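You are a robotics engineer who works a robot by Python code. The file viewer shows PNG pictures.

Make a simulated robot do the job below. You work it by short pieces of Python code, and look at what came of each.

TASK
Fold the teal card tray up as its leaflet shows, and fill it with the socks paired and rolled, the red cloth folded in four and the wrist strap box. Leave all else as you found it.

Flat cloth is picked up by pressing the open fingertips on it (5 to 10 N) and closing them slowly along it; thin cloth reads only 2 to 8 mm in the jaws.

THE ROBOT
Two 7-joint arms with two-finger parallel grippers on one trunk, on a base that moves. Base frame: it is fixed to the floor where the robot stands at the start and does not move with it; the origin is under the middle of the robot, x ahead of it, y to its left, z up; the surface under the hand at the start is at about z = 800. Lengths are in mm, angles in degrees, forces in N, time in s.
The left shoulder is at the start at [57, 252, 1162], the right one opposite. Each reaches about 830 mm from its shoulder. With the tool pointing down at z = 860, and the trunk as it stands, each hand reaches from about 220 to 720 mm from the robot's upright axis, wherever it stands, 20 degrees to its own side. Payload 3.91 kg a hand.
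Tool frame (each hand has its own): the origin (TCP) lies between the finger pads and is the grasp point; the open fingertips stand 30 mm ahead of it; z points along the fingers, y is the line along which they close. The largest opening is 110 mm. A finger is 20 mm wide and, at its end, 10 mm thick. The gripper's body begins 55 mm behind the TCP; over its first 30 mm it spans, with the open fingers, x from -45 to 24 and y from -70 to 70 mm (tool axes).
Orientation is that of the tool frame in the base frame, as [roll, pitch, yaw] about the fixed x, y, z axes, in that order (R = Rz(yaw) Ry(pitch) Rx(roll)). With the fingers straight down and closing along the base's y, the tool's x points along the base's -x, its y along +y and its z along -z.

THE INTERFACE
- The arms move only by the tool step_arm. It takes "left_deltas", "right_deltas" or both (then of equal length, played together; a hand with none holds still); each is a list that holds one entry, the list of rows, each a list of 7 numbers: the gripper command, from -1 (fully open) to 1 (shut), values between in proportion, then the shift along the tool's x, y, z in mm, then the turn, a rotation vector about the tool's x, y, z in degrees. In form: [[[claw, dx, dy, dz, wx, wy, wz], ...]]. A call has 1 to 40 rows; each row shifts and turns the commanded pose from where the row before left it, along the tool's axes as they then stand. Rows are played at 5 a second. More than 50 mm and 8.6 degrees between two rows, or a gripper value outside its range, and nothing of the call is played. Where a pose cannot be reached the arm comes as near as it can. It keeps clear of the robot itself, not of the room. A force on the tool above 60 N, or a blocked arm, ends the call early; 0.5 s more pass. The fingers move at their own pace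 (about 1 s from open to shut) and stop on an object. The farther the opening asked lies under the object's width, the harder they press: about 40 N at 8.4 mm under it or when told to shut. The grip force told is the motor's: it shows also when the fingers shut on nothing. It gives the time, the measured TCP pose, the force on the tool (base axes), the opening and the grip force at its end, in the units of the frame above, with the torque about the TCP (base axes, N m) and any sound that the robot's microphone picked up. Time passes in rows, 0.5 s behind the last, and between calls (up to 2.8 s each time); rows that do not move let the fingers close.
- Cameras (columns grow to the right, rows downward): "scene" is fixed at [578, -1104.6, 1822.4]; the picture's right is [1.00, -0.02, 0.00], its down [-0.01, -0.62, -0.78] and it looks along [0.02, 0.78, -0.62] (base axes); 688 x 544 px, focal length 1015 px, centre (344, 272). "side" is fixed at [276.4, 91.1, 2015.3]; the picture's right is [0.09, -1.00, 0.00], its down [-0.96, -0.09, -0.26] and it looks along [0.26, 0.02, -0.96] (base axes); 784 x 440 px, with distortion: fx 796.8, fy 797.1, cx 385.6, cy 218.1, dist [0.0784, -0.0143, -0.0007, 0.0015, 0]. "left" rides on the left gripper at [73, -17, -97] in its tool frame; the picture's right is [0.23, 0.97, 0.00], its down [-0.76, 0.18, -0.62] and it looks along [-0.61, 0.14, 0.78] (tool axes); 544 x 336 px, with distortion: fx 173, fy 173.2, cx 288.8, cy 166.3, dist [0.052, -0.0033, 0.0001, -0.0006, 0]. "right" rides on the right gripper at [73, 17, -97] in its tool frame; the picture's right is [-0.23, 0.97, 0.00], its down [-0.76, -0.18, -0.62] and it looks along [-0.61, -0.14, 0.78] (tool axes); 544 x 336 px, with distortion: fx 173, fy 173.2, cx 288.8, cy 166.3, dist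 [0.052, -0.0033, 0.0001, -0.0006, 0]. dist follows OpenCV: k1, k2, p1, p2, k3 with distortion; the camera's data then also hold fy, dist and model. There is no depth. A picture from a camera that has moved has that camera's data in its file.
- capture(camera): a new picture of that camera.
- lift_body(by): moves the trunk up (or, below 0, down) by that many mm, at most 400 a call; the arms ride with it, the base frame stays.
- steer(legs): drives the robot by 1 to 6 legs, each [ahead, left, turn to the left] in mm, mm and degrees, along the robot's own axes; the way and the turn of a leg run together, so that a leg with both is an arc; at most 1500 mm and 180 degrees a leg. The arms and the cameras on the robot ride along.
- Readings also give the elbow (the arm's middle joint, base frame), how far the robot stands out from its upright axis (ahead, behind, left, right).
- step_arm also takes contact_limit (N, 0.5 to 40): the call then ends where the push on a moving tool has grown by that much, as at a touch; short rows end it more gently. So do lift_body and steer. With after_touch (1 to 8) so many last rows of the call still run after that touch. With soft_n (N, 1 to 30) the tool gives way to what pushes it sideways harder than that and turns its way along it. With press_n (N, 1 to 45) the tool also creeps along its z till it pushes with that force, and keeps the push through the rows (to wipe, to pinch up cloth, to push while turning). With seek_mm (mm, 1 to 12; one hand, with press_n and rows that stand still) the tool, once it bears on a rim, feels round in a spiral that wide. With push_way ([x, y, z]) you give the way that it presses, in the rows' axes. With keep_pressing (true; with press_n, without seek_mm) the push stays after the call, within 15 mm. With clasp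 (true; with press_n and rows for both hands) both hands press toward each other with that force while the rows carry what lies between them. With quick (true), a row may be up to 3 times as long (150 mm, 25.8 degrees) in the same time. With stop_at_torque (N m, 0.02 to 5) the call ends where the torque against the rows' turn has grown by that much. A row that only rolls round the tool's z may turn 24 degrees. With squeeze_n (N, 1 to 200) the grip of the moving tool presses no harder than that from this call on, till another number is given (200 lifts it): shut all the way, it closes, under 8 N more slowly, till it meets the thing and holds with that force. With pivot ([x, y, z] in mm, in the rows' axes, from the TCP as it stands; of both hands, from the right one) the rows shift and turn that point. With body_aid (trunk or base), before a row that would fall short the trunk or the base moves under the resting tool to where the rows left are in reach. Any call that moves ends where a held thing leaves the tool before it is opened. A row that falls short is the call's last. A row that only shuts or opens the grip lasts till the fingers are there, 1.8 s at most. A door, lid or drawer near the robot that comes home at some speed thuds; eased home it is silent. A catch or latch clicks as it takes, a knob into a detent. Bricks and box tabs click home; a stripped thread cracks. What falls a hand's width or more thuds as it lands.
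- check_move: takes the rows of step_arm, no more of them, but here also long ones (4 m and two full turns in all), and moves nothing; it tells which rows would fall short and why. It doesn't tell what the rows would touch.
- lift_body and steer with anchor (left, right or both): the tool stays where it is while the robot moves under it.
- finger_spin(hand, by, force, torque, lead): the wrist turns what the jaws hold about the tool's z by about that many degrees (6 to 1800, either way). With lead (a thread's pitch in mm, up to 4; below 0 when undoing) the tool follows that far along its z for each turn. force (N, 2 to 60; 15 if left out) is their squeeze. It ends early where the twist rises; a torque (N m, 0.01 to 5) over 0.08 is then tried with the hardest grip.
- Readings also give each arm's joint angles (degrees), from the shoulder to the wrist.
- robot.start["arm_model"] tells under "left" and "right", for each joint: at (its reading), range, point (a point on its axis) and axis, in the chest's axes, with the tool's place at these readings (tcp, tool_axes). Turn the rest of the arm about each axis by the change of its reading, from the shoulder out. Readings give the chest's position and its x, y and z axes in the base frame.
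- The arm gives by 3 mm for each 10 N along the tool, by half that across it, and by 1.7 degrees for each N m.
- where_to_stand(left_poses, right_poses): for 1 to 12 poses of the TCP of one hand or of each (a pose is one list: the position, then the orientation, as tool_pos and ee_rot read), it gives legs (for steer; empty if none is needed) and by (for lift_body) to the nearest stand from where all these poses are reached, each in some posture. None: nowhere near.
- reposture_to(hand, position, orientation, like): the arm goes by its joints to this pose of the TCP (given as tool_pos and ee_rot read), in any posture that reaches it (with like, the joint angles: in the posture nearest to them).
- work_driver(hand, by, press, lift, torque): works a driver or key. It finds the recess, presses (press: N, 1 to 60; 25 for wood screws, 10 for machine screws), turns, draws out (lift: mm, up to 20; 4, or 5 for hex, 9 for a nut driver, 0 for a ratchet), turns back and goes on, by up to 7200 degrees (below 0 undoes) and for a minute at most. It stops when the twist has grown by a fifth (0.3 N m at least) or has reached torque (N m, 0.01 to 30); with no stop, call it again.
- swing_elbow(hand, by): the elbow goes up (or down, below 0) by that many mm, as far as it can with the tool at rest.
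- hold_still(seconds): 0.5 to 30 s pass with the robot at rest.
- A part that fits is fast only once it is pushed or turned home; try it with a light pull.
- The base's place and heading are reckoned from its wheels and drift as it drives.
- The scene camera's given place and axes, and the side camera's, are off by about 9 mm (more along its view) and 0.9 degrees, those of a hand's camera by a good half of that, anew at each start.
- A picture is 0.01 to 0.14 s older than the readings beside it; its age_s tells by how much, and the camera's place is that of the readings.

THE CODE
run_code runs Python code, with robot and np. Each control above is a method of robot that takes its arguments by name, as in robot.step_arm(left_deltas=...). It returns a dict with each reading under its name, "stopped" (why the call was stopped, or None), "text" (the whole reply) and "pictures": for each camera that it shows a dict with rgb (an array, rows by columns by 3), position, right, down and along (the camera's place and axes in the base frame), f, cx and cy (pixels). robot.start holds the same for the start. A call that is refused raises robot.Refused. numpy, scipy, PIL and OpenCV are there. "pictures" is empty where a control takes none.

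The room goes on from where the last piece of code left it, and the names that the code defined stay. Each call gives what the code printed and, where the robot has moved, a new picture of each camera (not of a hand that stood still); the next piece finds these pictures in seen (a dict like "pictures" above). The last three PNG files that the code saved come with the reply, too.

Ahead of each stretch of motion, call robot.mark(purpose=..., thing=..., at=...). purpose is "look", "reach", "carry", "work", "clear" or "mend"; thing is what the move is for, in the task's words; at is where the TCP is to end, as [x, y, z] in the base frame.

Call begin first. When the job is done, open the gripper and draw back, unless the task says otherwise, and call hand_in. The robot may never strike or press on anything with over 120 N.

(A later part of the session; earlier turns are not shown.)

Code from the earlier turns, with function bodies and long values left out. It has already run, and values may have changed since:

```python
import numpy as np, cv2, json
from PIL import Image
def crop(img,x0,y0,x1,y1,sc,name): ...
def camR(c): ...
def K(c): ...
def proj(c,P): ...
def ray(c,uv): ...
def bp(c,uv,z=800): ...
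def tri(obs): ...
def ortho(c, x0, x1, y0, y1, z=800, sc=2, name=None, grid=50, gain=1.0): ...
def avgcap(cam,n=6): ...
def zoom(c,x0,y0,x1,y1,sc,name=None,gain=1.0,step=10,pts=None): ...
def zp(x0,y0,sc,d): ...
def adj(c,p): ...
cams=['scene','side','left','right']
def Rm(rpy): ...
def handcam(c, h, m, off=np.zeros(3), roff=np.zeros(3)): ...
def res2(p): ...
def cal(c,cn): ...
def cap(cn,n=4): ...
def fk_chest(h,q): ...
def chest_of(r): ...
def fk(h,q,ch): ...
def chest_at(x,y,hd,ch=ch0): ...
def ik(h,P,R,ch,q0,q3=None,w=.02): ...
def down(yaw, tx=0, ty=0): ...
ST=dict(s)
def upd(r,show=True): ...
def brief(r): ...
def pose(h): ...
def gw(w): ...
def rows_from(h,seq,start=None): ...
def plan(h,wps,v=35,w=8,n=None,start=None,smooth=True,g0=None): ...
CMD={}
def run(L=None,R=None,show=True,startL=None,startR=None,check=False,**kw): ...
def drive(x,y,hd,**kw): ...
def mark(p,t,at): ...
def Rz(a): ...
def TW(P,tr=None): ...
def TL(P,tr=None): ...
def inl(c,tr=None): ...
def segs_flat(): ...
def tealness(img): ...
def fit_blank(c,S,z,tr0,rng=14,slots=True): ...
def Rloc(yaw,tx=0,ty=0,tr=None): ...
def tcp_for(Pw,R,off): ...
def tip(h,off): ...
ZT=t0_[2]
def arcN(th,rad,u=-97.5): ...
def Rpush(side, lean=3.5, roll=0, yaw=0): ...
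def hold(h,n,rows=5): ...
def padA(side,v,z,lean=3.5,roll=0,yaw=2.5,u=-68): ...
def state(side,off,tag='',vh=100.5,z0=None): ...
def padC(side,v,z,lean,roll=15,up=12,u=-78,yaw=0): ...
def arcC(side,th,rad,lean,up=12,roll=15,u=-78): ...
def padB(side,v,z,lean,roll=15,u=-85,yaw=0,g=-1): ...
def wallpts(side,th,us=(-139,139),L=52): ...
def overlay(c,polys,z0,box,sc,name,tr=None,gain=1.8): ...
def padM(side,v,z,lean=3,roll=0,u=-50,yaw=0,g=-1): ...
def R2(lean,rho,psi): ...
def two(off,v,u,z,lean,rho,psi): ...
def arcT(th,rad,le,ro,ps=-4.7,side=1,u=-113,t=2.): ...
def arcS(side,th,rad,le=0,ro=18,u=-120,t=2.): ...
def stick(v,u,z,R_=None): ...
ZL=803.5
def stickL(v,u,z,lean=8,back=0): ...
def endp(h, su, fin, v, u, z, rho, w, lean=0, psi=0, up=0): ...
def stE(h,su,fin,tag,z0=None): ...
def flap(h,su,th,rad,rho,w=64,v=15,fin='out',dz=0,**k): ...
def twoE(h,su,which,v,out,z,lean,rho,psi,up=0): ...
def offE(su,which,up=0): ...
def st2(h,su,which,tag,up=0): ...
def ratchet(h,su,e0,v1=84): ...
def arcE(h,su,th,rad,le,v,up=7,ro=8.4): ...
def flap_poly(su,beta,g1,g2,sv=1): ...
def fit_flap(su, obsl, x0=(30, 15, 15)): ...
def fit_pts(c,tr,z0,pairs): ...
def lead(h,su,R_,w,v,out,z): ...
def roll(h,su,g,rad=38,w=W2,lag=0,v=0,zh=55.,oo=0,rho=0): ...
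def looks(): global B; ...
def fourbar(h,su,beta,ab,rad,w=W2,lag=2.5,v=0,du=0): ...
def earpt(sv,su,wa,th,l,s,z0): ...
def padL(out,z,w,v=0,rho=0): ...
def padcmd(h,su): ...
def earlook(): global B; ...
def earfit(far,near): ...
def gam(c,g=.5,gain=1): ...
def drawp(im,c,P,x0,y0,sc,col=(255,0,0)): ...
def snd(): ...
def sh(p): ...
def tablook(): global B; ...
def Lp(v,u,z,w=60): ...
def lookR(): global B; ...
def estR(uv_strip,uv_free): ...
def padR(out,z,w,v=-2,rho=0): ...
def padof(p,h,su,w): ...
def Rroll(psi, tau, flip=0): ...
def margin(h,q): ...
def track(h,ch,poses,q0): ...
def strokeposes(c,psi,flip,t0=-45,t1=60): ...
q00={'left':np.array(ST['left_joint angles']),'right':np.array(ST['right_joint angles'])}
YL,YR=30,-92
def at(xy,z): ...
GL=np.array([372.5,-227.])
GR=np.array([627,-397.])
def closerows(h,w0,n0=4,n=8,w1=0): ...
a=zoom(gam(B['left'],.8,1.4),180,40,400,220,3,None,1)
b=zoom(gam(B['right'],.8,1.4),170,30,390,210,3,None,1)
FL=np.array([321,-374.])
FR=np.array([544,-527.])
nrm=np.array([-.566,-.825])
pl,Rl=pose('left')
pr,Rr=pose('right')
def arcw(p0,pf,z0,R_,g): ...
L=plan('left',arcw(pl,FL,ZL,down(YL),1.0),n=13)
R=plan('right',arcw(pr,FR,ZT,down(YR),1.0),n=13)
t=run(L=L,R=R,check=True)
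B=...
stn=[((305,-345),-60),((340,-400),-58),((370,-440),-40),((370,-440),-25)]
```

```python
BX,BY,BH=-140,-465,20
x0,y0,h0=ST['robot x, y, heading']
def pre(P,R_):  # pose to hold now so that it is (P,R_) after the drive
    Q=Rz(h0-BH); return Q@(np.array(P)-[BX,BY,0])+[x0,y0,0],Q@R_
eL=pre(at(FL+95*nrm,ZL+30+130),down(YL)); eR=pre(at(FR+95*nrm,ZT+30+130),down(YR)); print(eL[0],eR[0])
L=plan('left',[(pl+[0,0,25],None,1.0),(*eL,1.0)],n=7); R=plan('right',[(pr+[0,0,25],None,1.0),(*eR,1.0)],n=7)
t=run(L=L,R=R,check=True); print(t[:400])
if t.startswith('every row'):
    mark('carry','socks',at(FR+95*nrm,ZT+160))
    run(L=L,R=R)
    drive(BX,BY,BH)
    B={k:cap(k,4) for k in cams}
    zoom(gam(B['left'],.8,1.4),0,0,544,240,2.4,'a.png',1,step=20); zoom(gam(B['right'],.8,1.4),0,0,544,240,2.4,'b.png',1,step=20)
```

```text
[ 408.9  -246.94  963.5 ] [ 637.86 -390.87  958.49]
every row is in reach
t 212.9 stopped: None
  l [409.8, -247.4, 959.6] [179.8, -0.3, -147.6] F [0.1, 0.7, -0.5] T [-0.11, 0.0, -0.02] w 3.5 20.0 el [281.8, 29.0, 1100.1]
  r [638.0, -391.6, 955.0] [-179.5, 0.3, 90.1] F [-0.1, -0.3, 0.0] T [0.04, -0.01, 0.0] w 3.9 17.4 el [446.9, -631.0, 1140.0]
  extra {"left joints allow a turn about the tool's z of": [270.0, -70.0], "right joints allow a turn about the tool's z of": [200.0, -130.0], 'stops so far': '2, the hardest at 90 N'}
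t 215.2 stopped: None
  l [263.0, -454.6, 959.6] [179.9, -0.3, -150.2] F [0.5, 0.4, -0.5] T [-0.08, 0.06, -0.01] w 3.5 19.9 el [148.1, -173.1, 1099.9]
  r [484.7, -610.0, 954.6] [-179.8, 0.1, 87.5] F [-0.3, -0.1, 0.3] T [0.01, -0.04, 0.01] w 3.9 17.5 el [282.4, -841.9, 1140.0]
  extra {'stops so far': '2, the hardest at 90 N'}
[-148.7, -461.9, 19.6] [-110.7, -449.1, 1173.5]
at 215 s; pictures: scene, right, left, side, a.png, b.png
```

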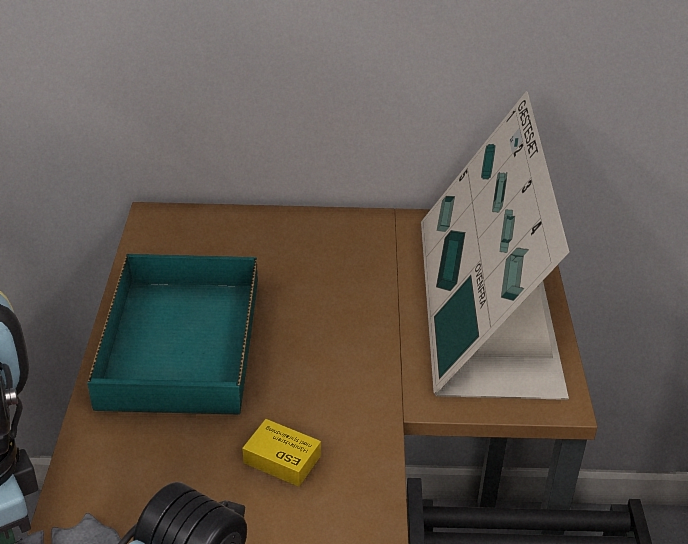

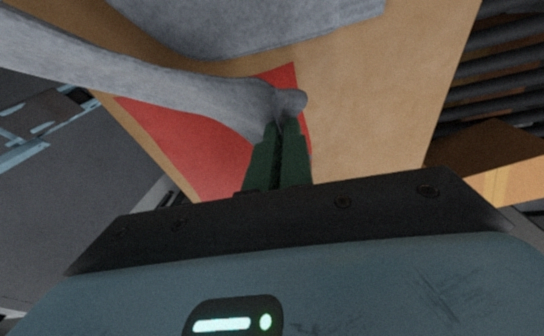

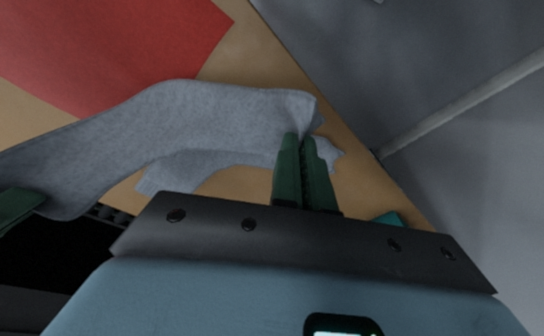

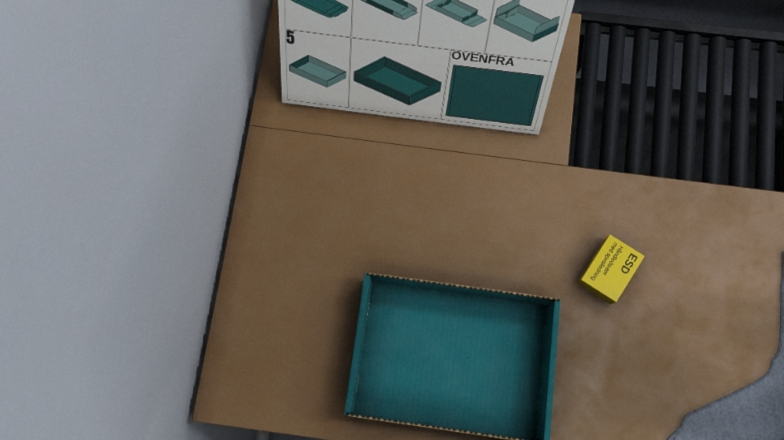

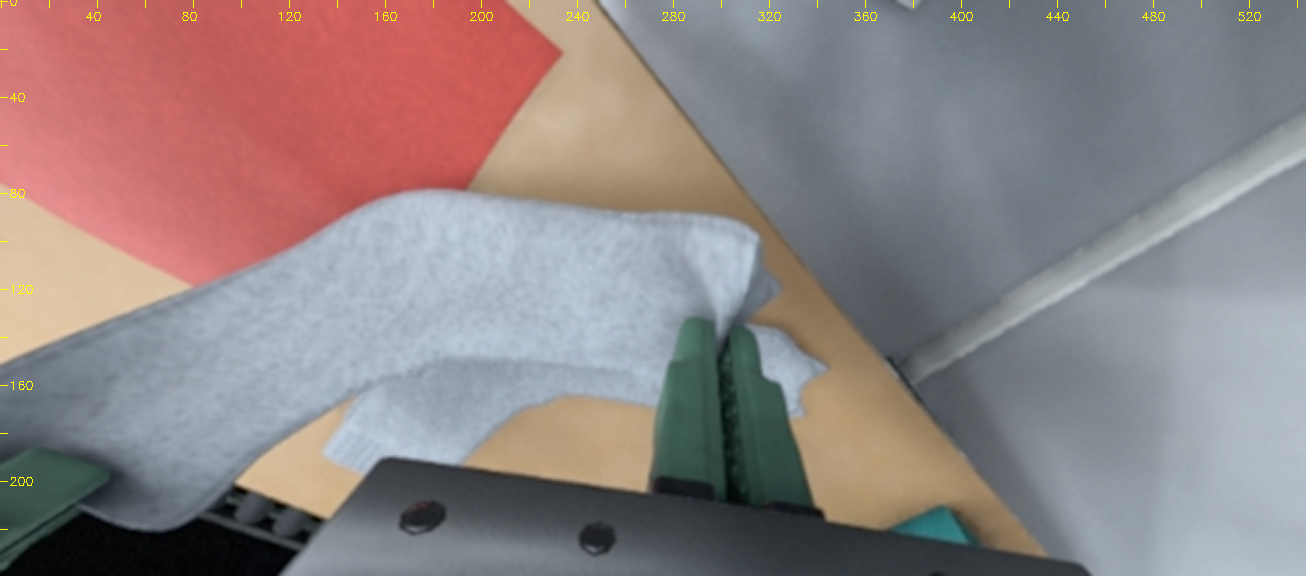

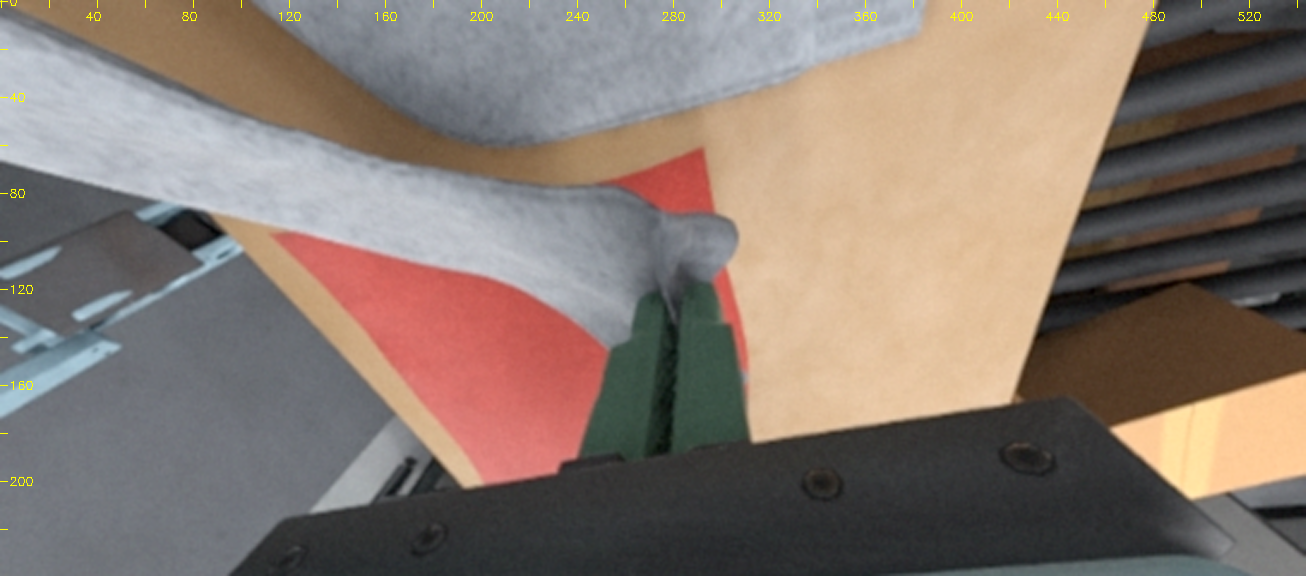

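```python
a=ortho(B['left'],220,660,-700,-280,ZL+2,1.6,None,50,1.5); b=ortho(B['right'],220,660,-700,-280,ZT+2,1.6,None,50,1.5)
Image.fromarray(np.hstack([a,b])).save('a.png')
# heel: on the ray of the left camera, for several heights, projected into the right camera
for z in (880,860,840,820):
    P=bp(B['left'],np.array([[165,80.]]),z)[0]; P2=bp(B['left'],np.array([[165,155.]]),z+30)[0]; print(z,P.round(0),proj(B['right'],P).round(0),P2.round(0),proj(B['right'],P2).round(0))
for z in (910,900,890,880): 
    P=bp(B['left'],np.array([[165,155.]]),z)[0]; print('inner',P.round(0),proj(B['right'],P).round(0))
```

```text
880 [ 316. -564.  880.] [[100. 106.]] [ 368. -531.  910.] [[75. 53.]]
860 [ 328. -571.  860.] [[132. 102.]] [ 389. -534.  890.] [[130.  45.]]
840 [ 340. -577.  840.] [[158.  99.]] [ 411. -537.  870.] [[173.  39.]]
820 [ 352. -583.  820.] [[179.  96.]] [ 433. -540.  850.] [[208.  34.]]
inner [ 368. -531.  910.] [[75. 53.]]
inner [ 379. -533.  900.] [[104.  49.]]
inner [ 389. -534.  890.] [[130.  45.]]
inner [ 400. -535.  880.] [[153.  42.]]
at 215 s; pictures: a.png
```

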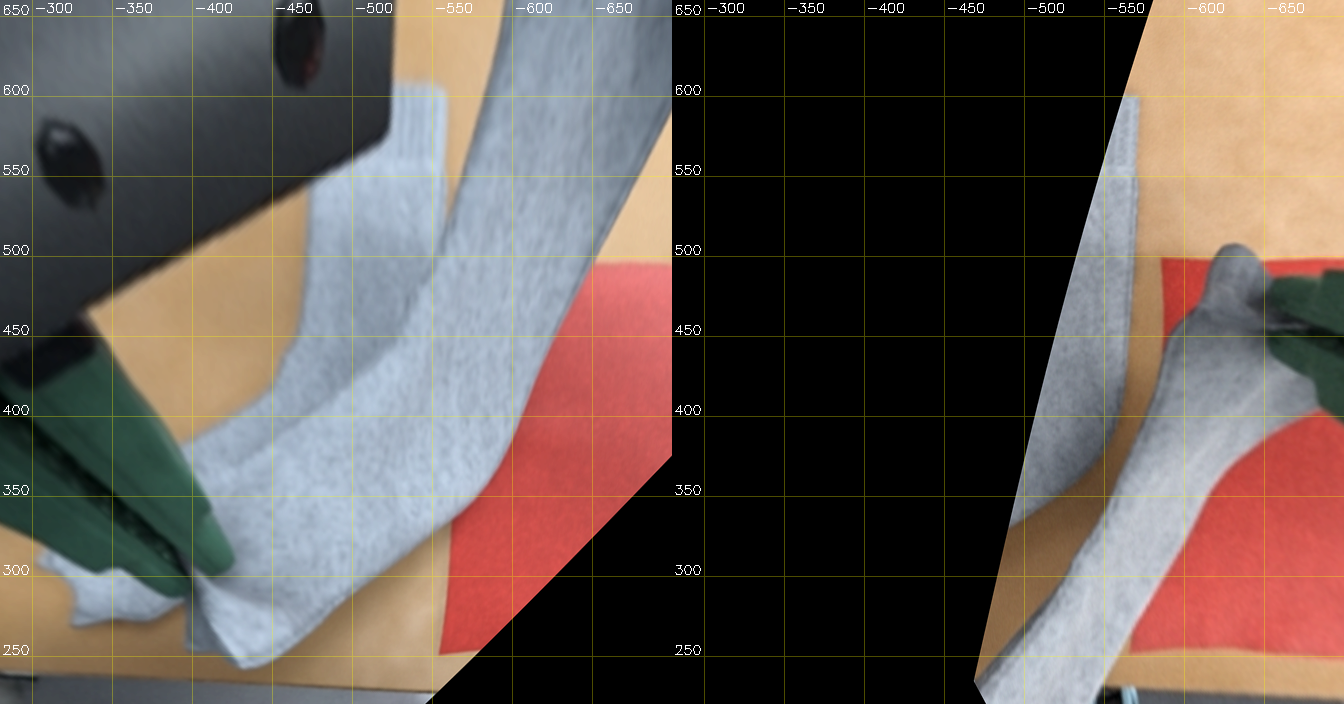

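```python
FL=np.array([324,-373.]); FR=np.array([543,-529.])
def layw(pf,z0,R_): return [(at(pf+d*nrm,z0+30+z),R_,1.0) for d,z in((62,100),(44,68),(20,38),(3,16),(0,9))]
L=plan('left',layw(FL,ZL,down(YL)),n=9); R=plan('right',layw(FR,ZT,down(YR)),n=9)
t=run(L=L,R=R,check=True); print(t[:400])
if t.startswith('every row'):
    mark('carry','socks',R[-1][0])
    run(L=L,R=R)
    B={k:cap(k,4) for k in cams}
    a=ortho(B['left'],230,650,-620,-280,ZL+4,1.9,None,50,1.5); b=ortho(B['right'],230,650,-620,-280,ZT+4,1.9,None,50,1.5)
    Image.fromarray(np.hstack([a,b])).save('a.png')
```

```text
every row is in reach
t 217.7 stopped: None
  l [323.5, -373.3, 843.0] [-179.8, 0.0, -150.2] F [0.3, 0.5, -0.4] T [-0.09, 0.04, -0.01] w 3.5 20.0 el [128.0, -135.0, 1053.1]
  r [541.7, -528.8, 837.7] [179.8, 0.2, 88.1] F [-0.4, 0.1, 0.9] T [-0.02, -0.05, 0.0] w 3.9 17.8 el [311.0, -725.0, 1087.0]
  extra {"left joints allow a turn about the tool's z of": [260.0, -90.0], "right joints allow a turn about the tool's z of": [210.0, -130.0], 'stops so far': '2, the hardest at 90 N'}
at 218 s; pictures: scene, right, left, side, a.png
```

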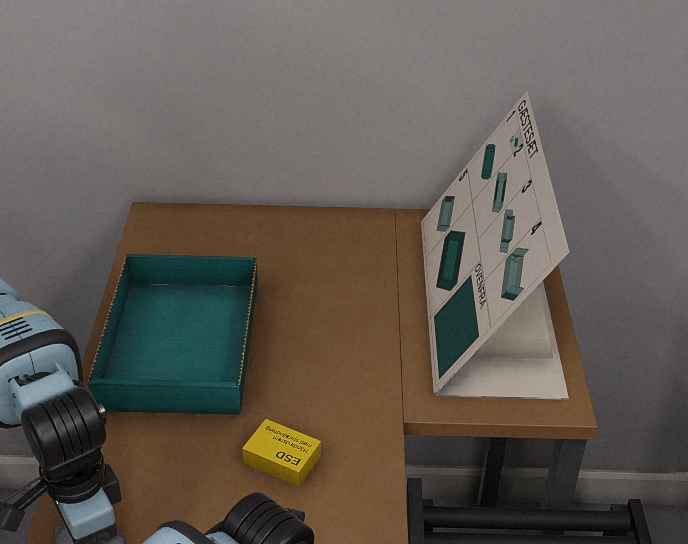

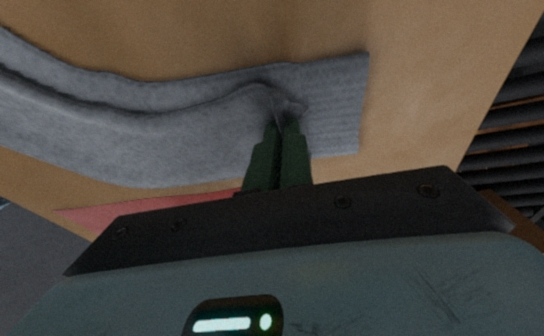

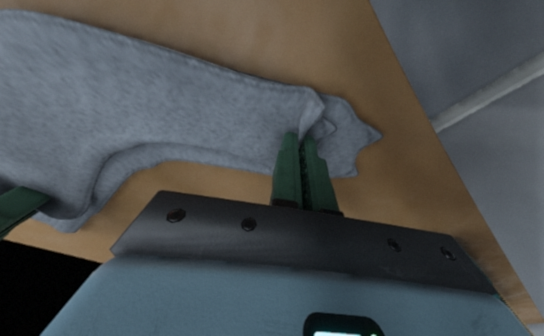

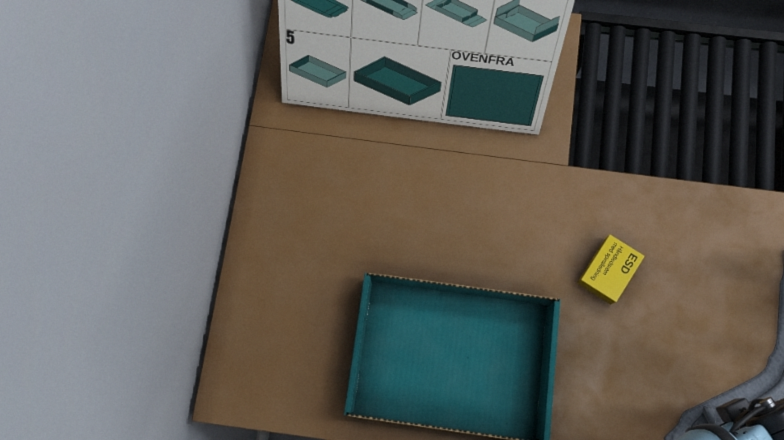

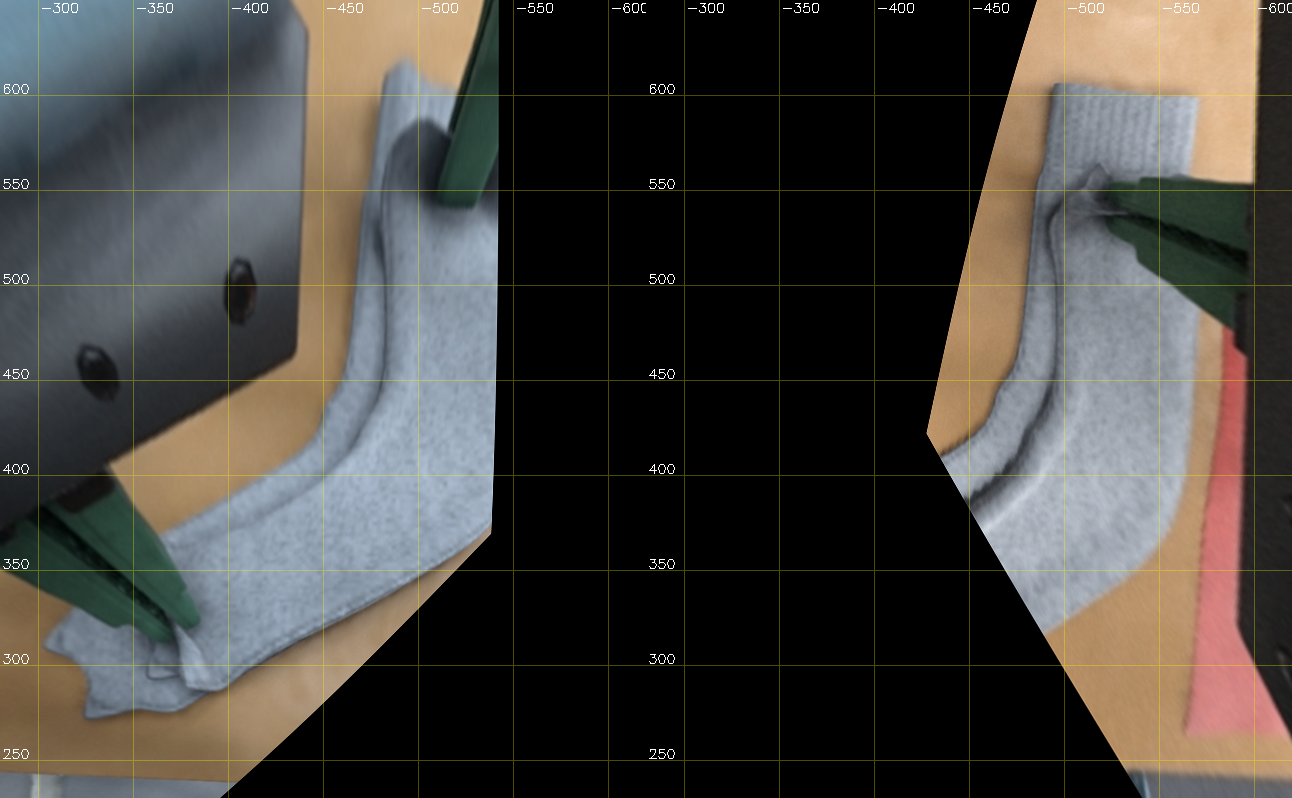

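```python
dL=np.array([-.51,.86]); dR=np.array([1,-.03]); side=-nrm*3
def relw(pf,d,z,R_):
    s=[(at(pf+2*d+side,z+3),R_,1.0),(at(pf+3*d+side,z),R_,1.0)]
    for w in (12,22,32,42,50): s.append((at(pf+(3+(w-4)/2)*d+side,z),R_,gw(w)))
    e=pf+26*d+side
    s+=[(at(e,z+1),R_,gw(50)),(at(e,z+20),R_,gw(50)),(at(e,z+55),R_,gw(50))]
    return s
L=relw(FL,dL,834.5,down(YL)); R=relw(FR,dR,831,down(YR))
t=run(L=L,R=R,startL=CMD['left'],startR=CMD['right'],check=True); print(t[:400])
if t.startswith('every row'):
    mark('clear','socks',R[-1][0])
    run(L=L,R=R,startL=CMD['left'],startR=CMD['right'])
    B={k:cap(k,4) for k in cams}
    a=ortho(B['left'],230,650,-620,-280,ZL+4,1.9,None,50,1.5); b=ortho(B['right'],230,650,-620,-280,ZT+4,1.9,None,50,1.5)
    Image.fromarray(np.hstack([a,b])).save('a.png')
```

```text
every row is in reach
t 220.3 stopped: None
  l [311.3, -348.4, 889.5] [-179.9, 0.1, -149.9] F [0.3, 0.3, -0.4] T [-0.04, 0.02, -0.01] w 49.7 0.1 el [123.9, -102.8, 1069.0]
  r [569.6, -527.7, 886.1] [-179.9, 0.1, 87.9] F [-0.3, -0.2, -0.2] T [0.03, -0.05, 0.01] w 49.9 0.1 el [318.8, -703.0, 1110.0]
  extra {"left joints allow a turn about the tool's z of": [260.0, -90.0], "right joints allow a turn about the tool's z of": [220.0, -120.0], 'stops so far': '2, the hardest at 90 N'}
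at 220 s; pictures: scene, right, left, side, a.png
```

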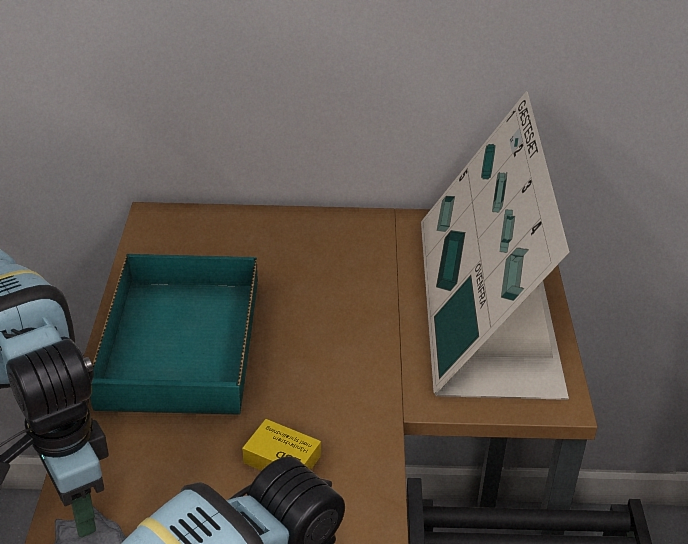

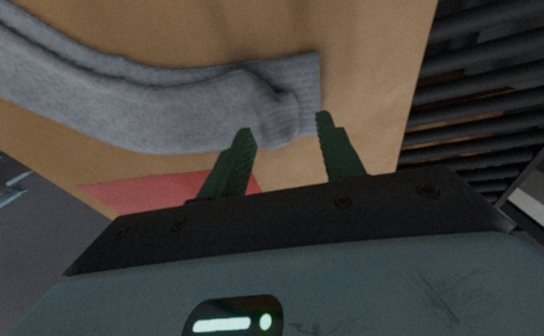

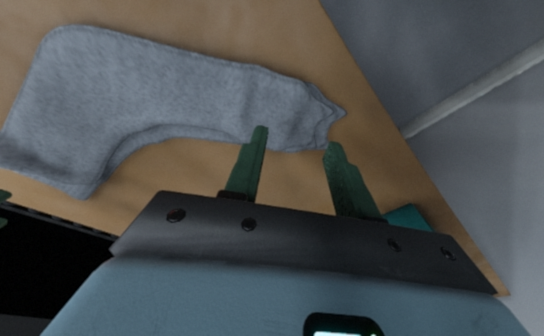

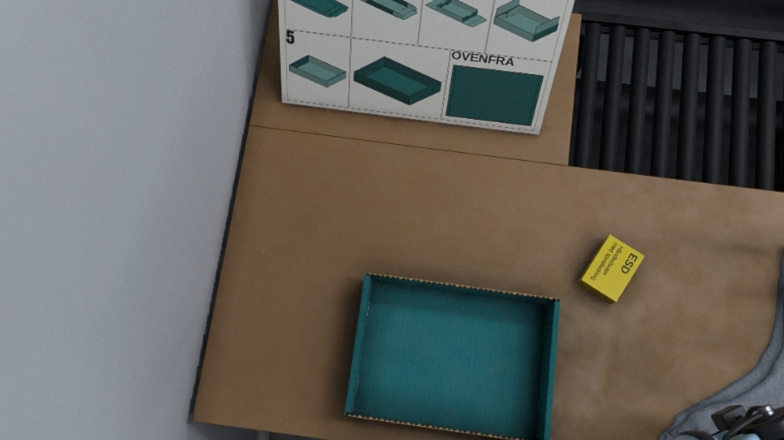

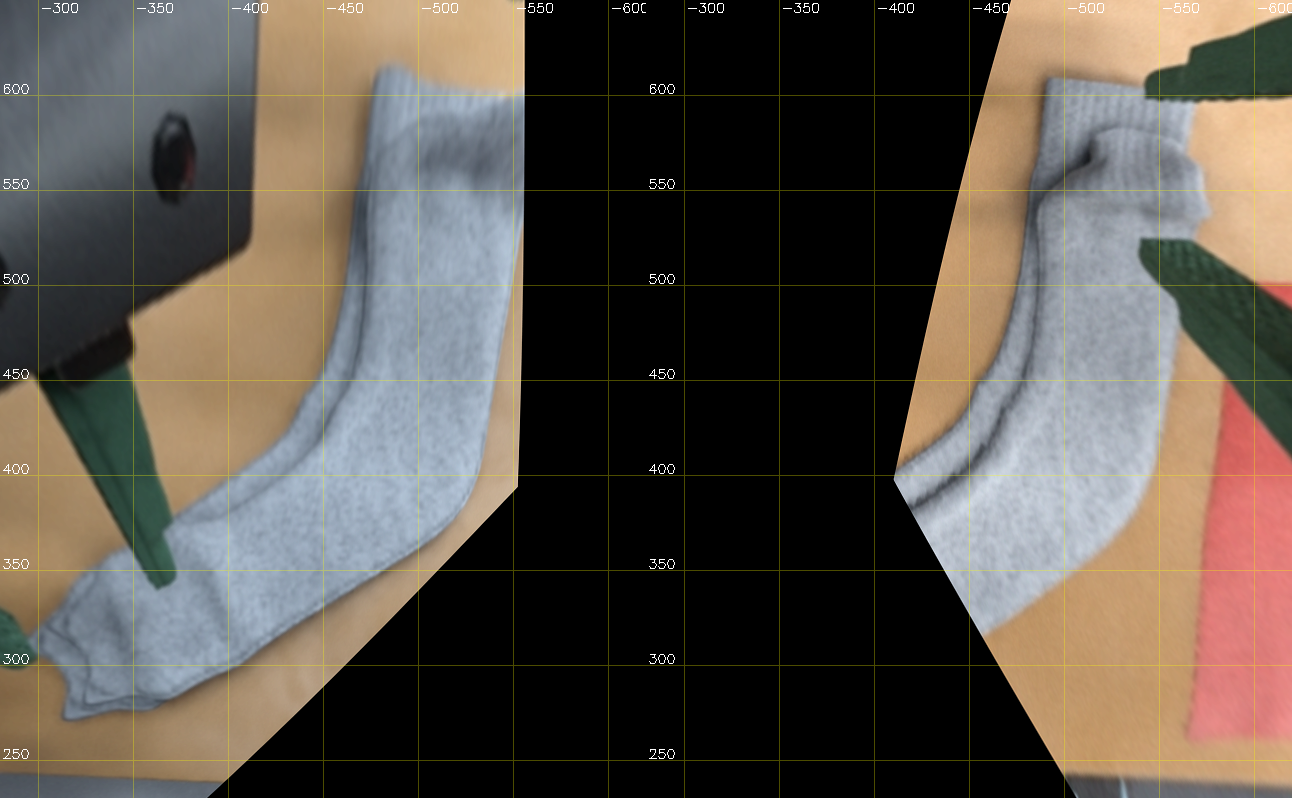

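```python
PS=-56
L=plan('left',[(np.array([335,-270,925.]),down(20),gw(55)),(np.array([400,-140,935.]),down(-10),gw(60))],n=8)
R=plan('right',[(np.array([440,-470,895.]),down(-120),gw(46)),(np.array([316,-357,856.]),Rroll(PS,0,1),gw(44))],n=11)
t=run(L=L,R=R,check=True); print(t[:400])
def rlook(box=(230,450,-500,-260),z=5):
    global B
    B={k:cap(k,5) for k in ('left','right','side')}
    a=ortho(B['right'],*box,ZT+z,2.8,None,20,1.6); b=zoom(gam(B['right'],.8,1.4),160,0,400,210,2.93,None,1)
    n=min(a.shape[0],b.shape[0]); Image.fromarray(np.hstack([a[:n],b[:n]])).save('a.png')
    q=proj(B['left'],[[(box[0]+box[1])/2,(box[2]+box[3])/2+15,815]])[0].astype(int); x0=int(np.clip(q[0]-75,0,394)); y0=int(np.clip(q[1]-55,0,226))
    zoom(gam(B['left'],.8,1.5),x0,y0,x0+150,y0+110,6,'b.png',1)
if t.startswith('every row'):
    mark('reach','socks',R[-1][0])
    run(L=L,R=R)
    rlook()
```

```text
every row is in reach
t 223.1 stopped: None
  l [400.7, -140.9, 935.7] [-180.0, -0.1, 169.9] F [0.3, 0.6, -0.3] T [-0.09, 0.03, 0.01] w 58.7 0.1 el [109.0, -42.1, 1119.0]
  r [315.6, -357.3, 855.4] [-179.9, -0.3, 34.0] F [0.2, 0.0, 0.0] T [-0.02, 0.01, 0.01] w 43.9 0.1 el [305.9, -665.9, 1060.9]
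  extra {"left joints allow a turn about the tool's z of": [180.0, -160.0], "right joints allow a turn about the tool's z of": [130.0, -230.0], 'stops so far': '2, the hardest at 90 N'}
at 223 s; pictures: scene, right, left, side, a.png, b.png
```

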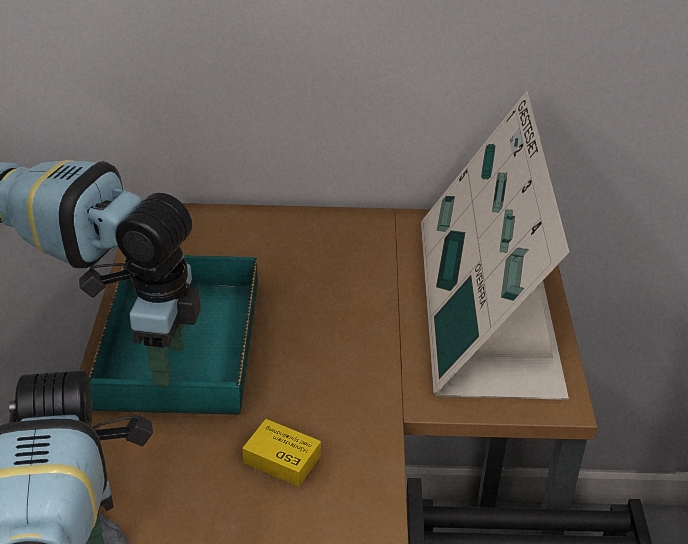

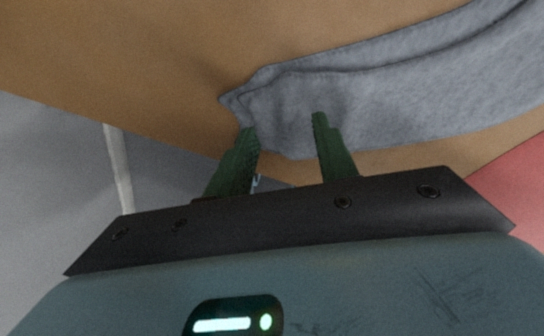

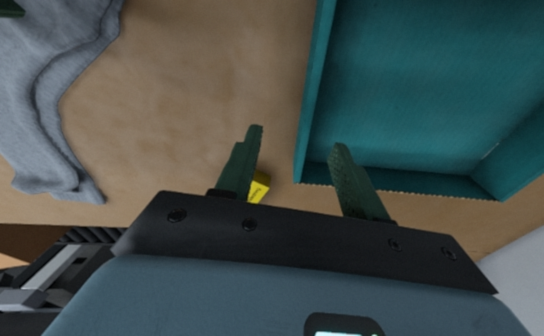

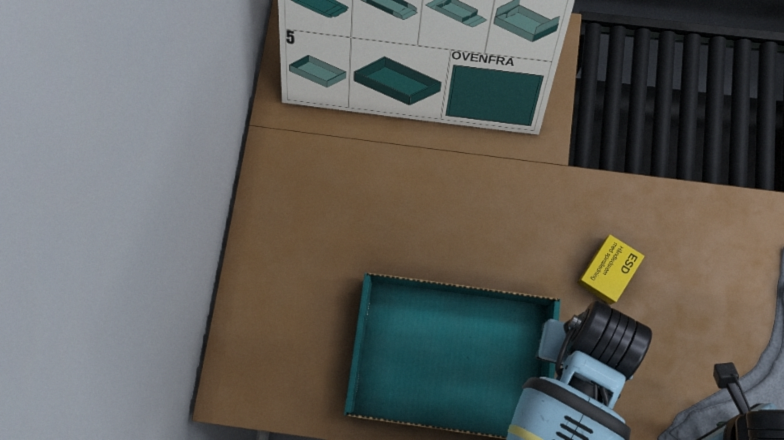

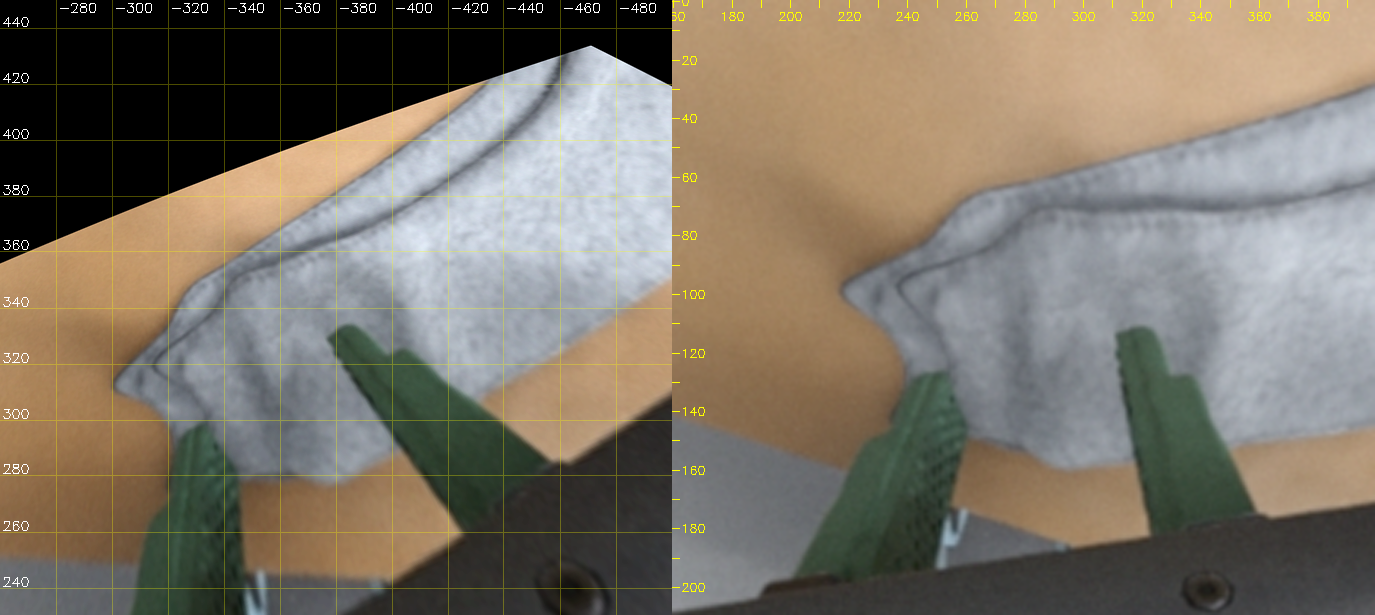

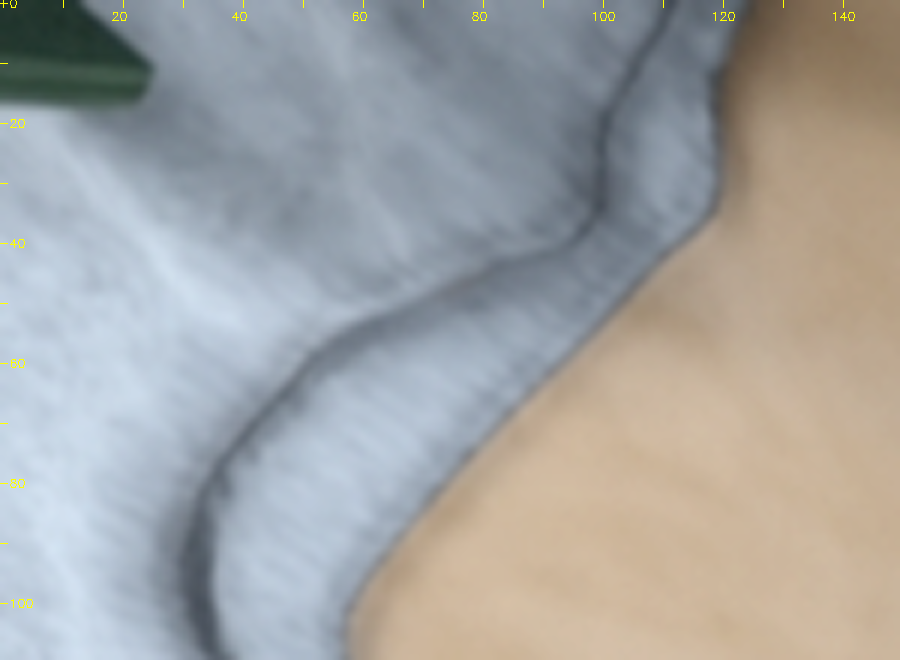

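```python
PS=-58; C0=np.array([318,-361.]); R0=Rroll(PS,0,1)
mark('reach','socks',at(C0,ZT+34))
run(R=[(at(C0,ZT+30+12),R0,gw(44))],startR=CMD['right'],show=False)
run(R=[(at(C0,ZT+30+5),R0,gw(44)),(at(C0,ZT+30-3),R0,gw(44))],startR=CMD['right'],contact_limit=3)
p_,_=pose('right'); F0=ST['right_wrist_force'][2]
dz=(7-F0)*.55
seq=[(p_-[0,0,dz],pose('right')[1],gw(w)) for w in (44,39,33,27,21,15,9,0,0)]
run(R=seq,squeeze_n=15)
rlook()
```

```text
t 225.1 stopped: stopped in row 2 (right hand): the force on the tool changed by as much as was asked; the commanded pose now lies on the row's line, as far along as the tool got
  l [400.4, -140.7, 935.6] [-180.0, -0.1, 169.9] F [0.1, 0.7, 0.0] T [-0.09, 0.02, 0.0] w 58.7 0.1 el [109.0, -41.9, 1119.0]
  r [318.1, -361.1, 832.9] [180.0, -0.3, 32.2] F [0.1, -0.2, 1.4] T [-0.04, -0.04, 0.01] w 43.9 0.1 el [303.0, -668.9, 1050.0]
  extra {"right joints allow a turn about the tool's z of": [130.0, -230.0], 'stops so far': '2, the hardest at 90 N', 'stopped in row 2 (right hand)': "the force on the tool changed by as much as was asked; the commanded pose now lies on the row's line, as far along as the tool got"}
t 233.9 stopped: None
  l [400.2, -140.7, 935.8] [-180.0, -0.1, 170.0] F [0.0, 0.7, -0.3] T [-0.11, 0.0, 0.0] w 58.7 0.1 el [109.0, -41.9, 1119.0]
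  r [318.6, -360.5, 831.8] [-180.0, 0.1, 32.4] F [-0.7, -0.8, 7.2] T [-0.03, -0.05, 0.01] w 5.3 17.1 el [301.9, -667.2, 1050.0]
  extra {'left_mean force': [0.14, 0.77, -0.35], 'right_mean force': [-0.2, -0.76, 7.04], "right joints allow a turn about the tool's z of": [130.0, -230.0], 'stops so far': '2, the hardest at 90 N'}
at 234 s; pictures: scene, right, side, a.png, b.png
```

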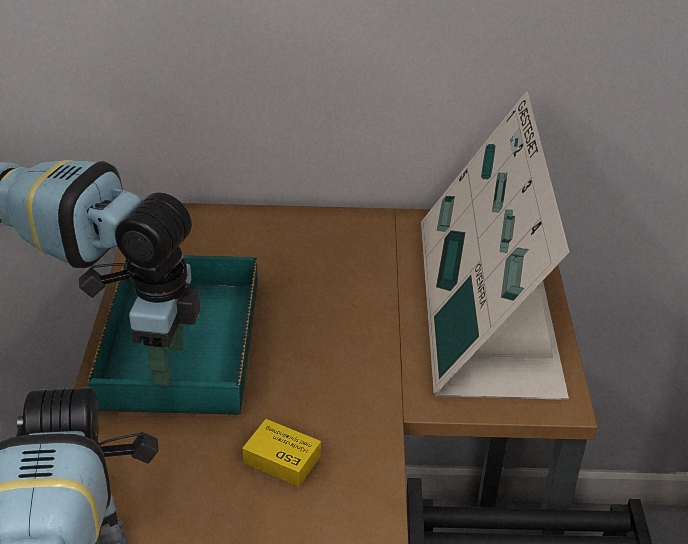

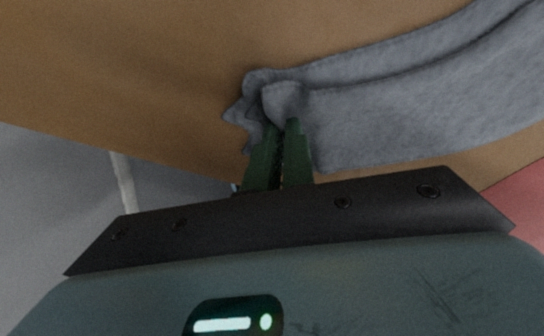

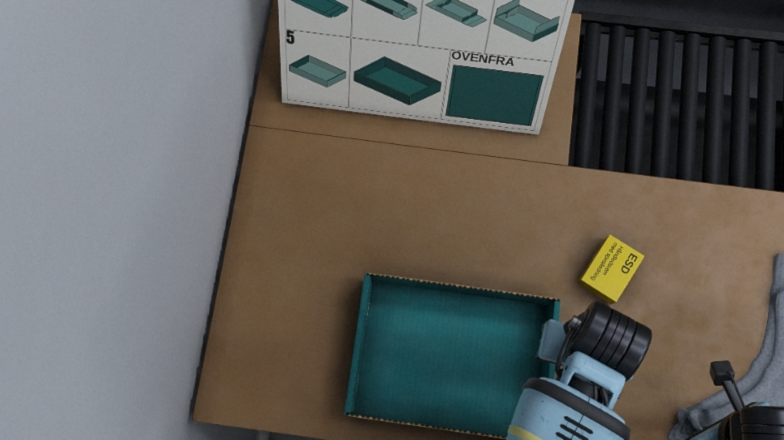

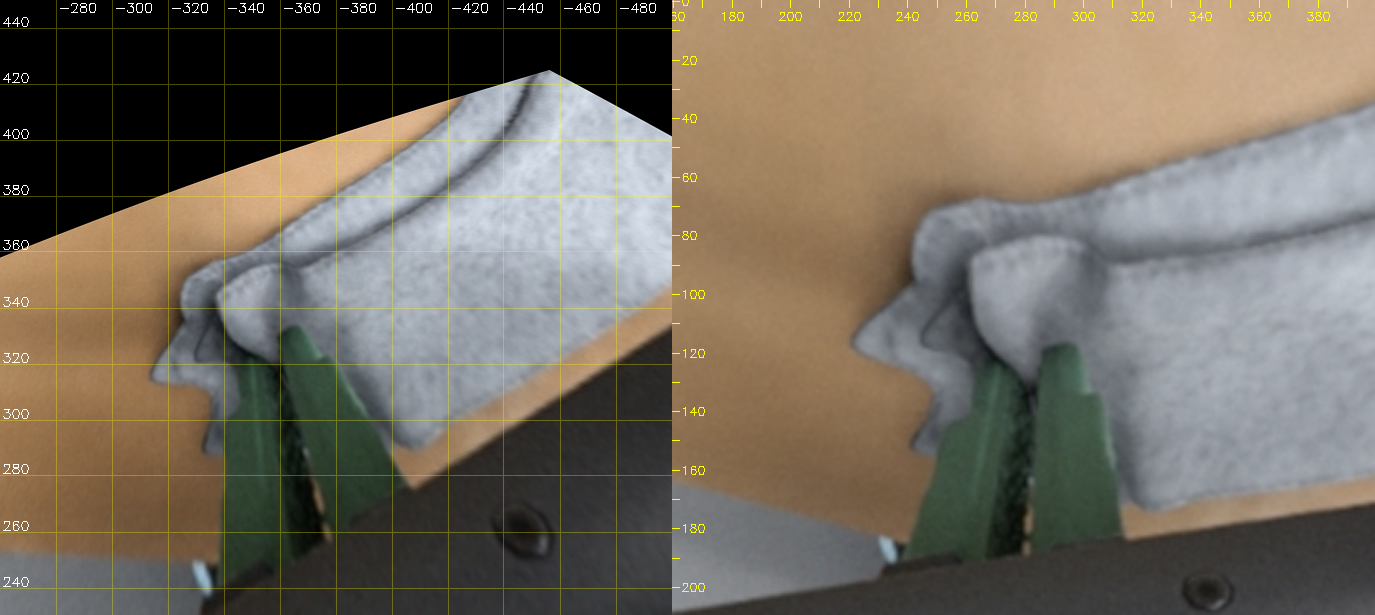

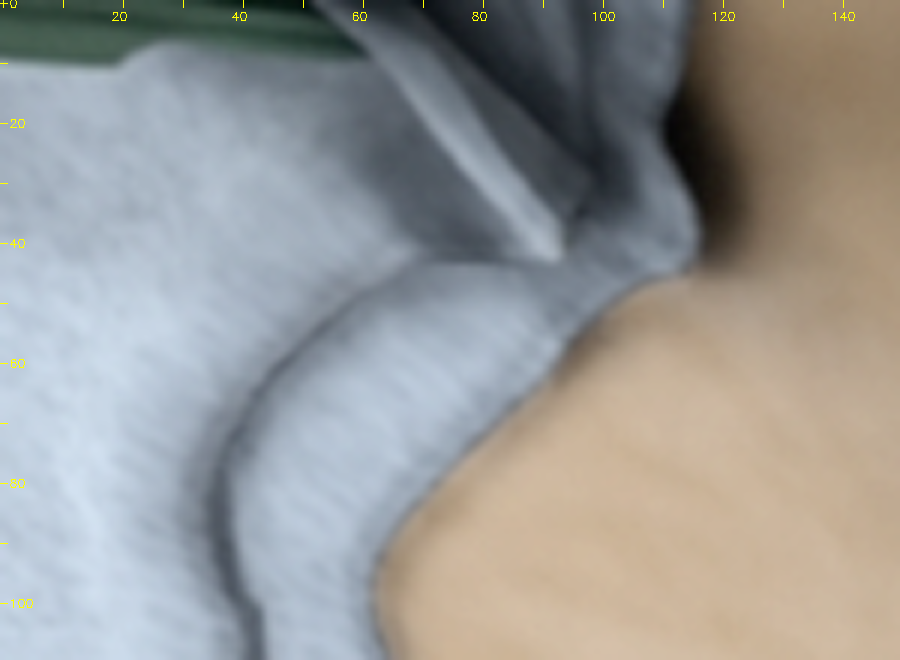

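```python
ZR=799.0   # table height as the right hand tells it here
def tipP(c,psi,s,z,tau,g,lat=0):
    d=np.array([np.cos(np.radians(psi)),np.sin(np.radians(psi))]); e=np.array([-d[1],d[0]]); R_=Rroll(psi,tau,1)
    return (at(np.array(c)+s*d+lat*e,ZR+z)-R_[:,2]*30,R_,g)
wp=[tipP(C0,PS,s,z,t,1.0,l) for s,z,t,l in((0,14,0,0),(8,34,14,0),(28,44,32,1),(50,36,50,2),(64,21,62,3))]
R=plan('right',wp,v=25,w=8,start=CMD['right'])
t=run(R=R,startR=CMD['right'],check=True); print(len(R),t[:400])
if t.startswith('every row'):
    mark('work','socks: roll',R[-1][0])
    run(R=R,startR=CMD['right'])
    rlook()
```

```text
9 every row is in reach
t 236.2 stopped: None
  l [400.5, -140.4, 935.8] [-180.0, -0.1, 170.0] F [0.3, 0.6, -0.4] T [-0.09, 0.04, 0.0] w 58.7 0.0 el [108.9, -41.0, 1118.9]
  r [368.1, -436.4, 833.7] [-117.6, 0.2, 32.0] F [-0.1, -0.1, 0.4] T [0.01, 0.05, -0.05] w 4.6 14.5 el [243.0, -792.9, 978.9]
  extra {"right joints allow a turn about the tool's z of": [210.0, -180.0], 'stops so far': '2, the hardest at 90 N'}
at 236 s; pictures: scene, right, side, a.png, b.png
```

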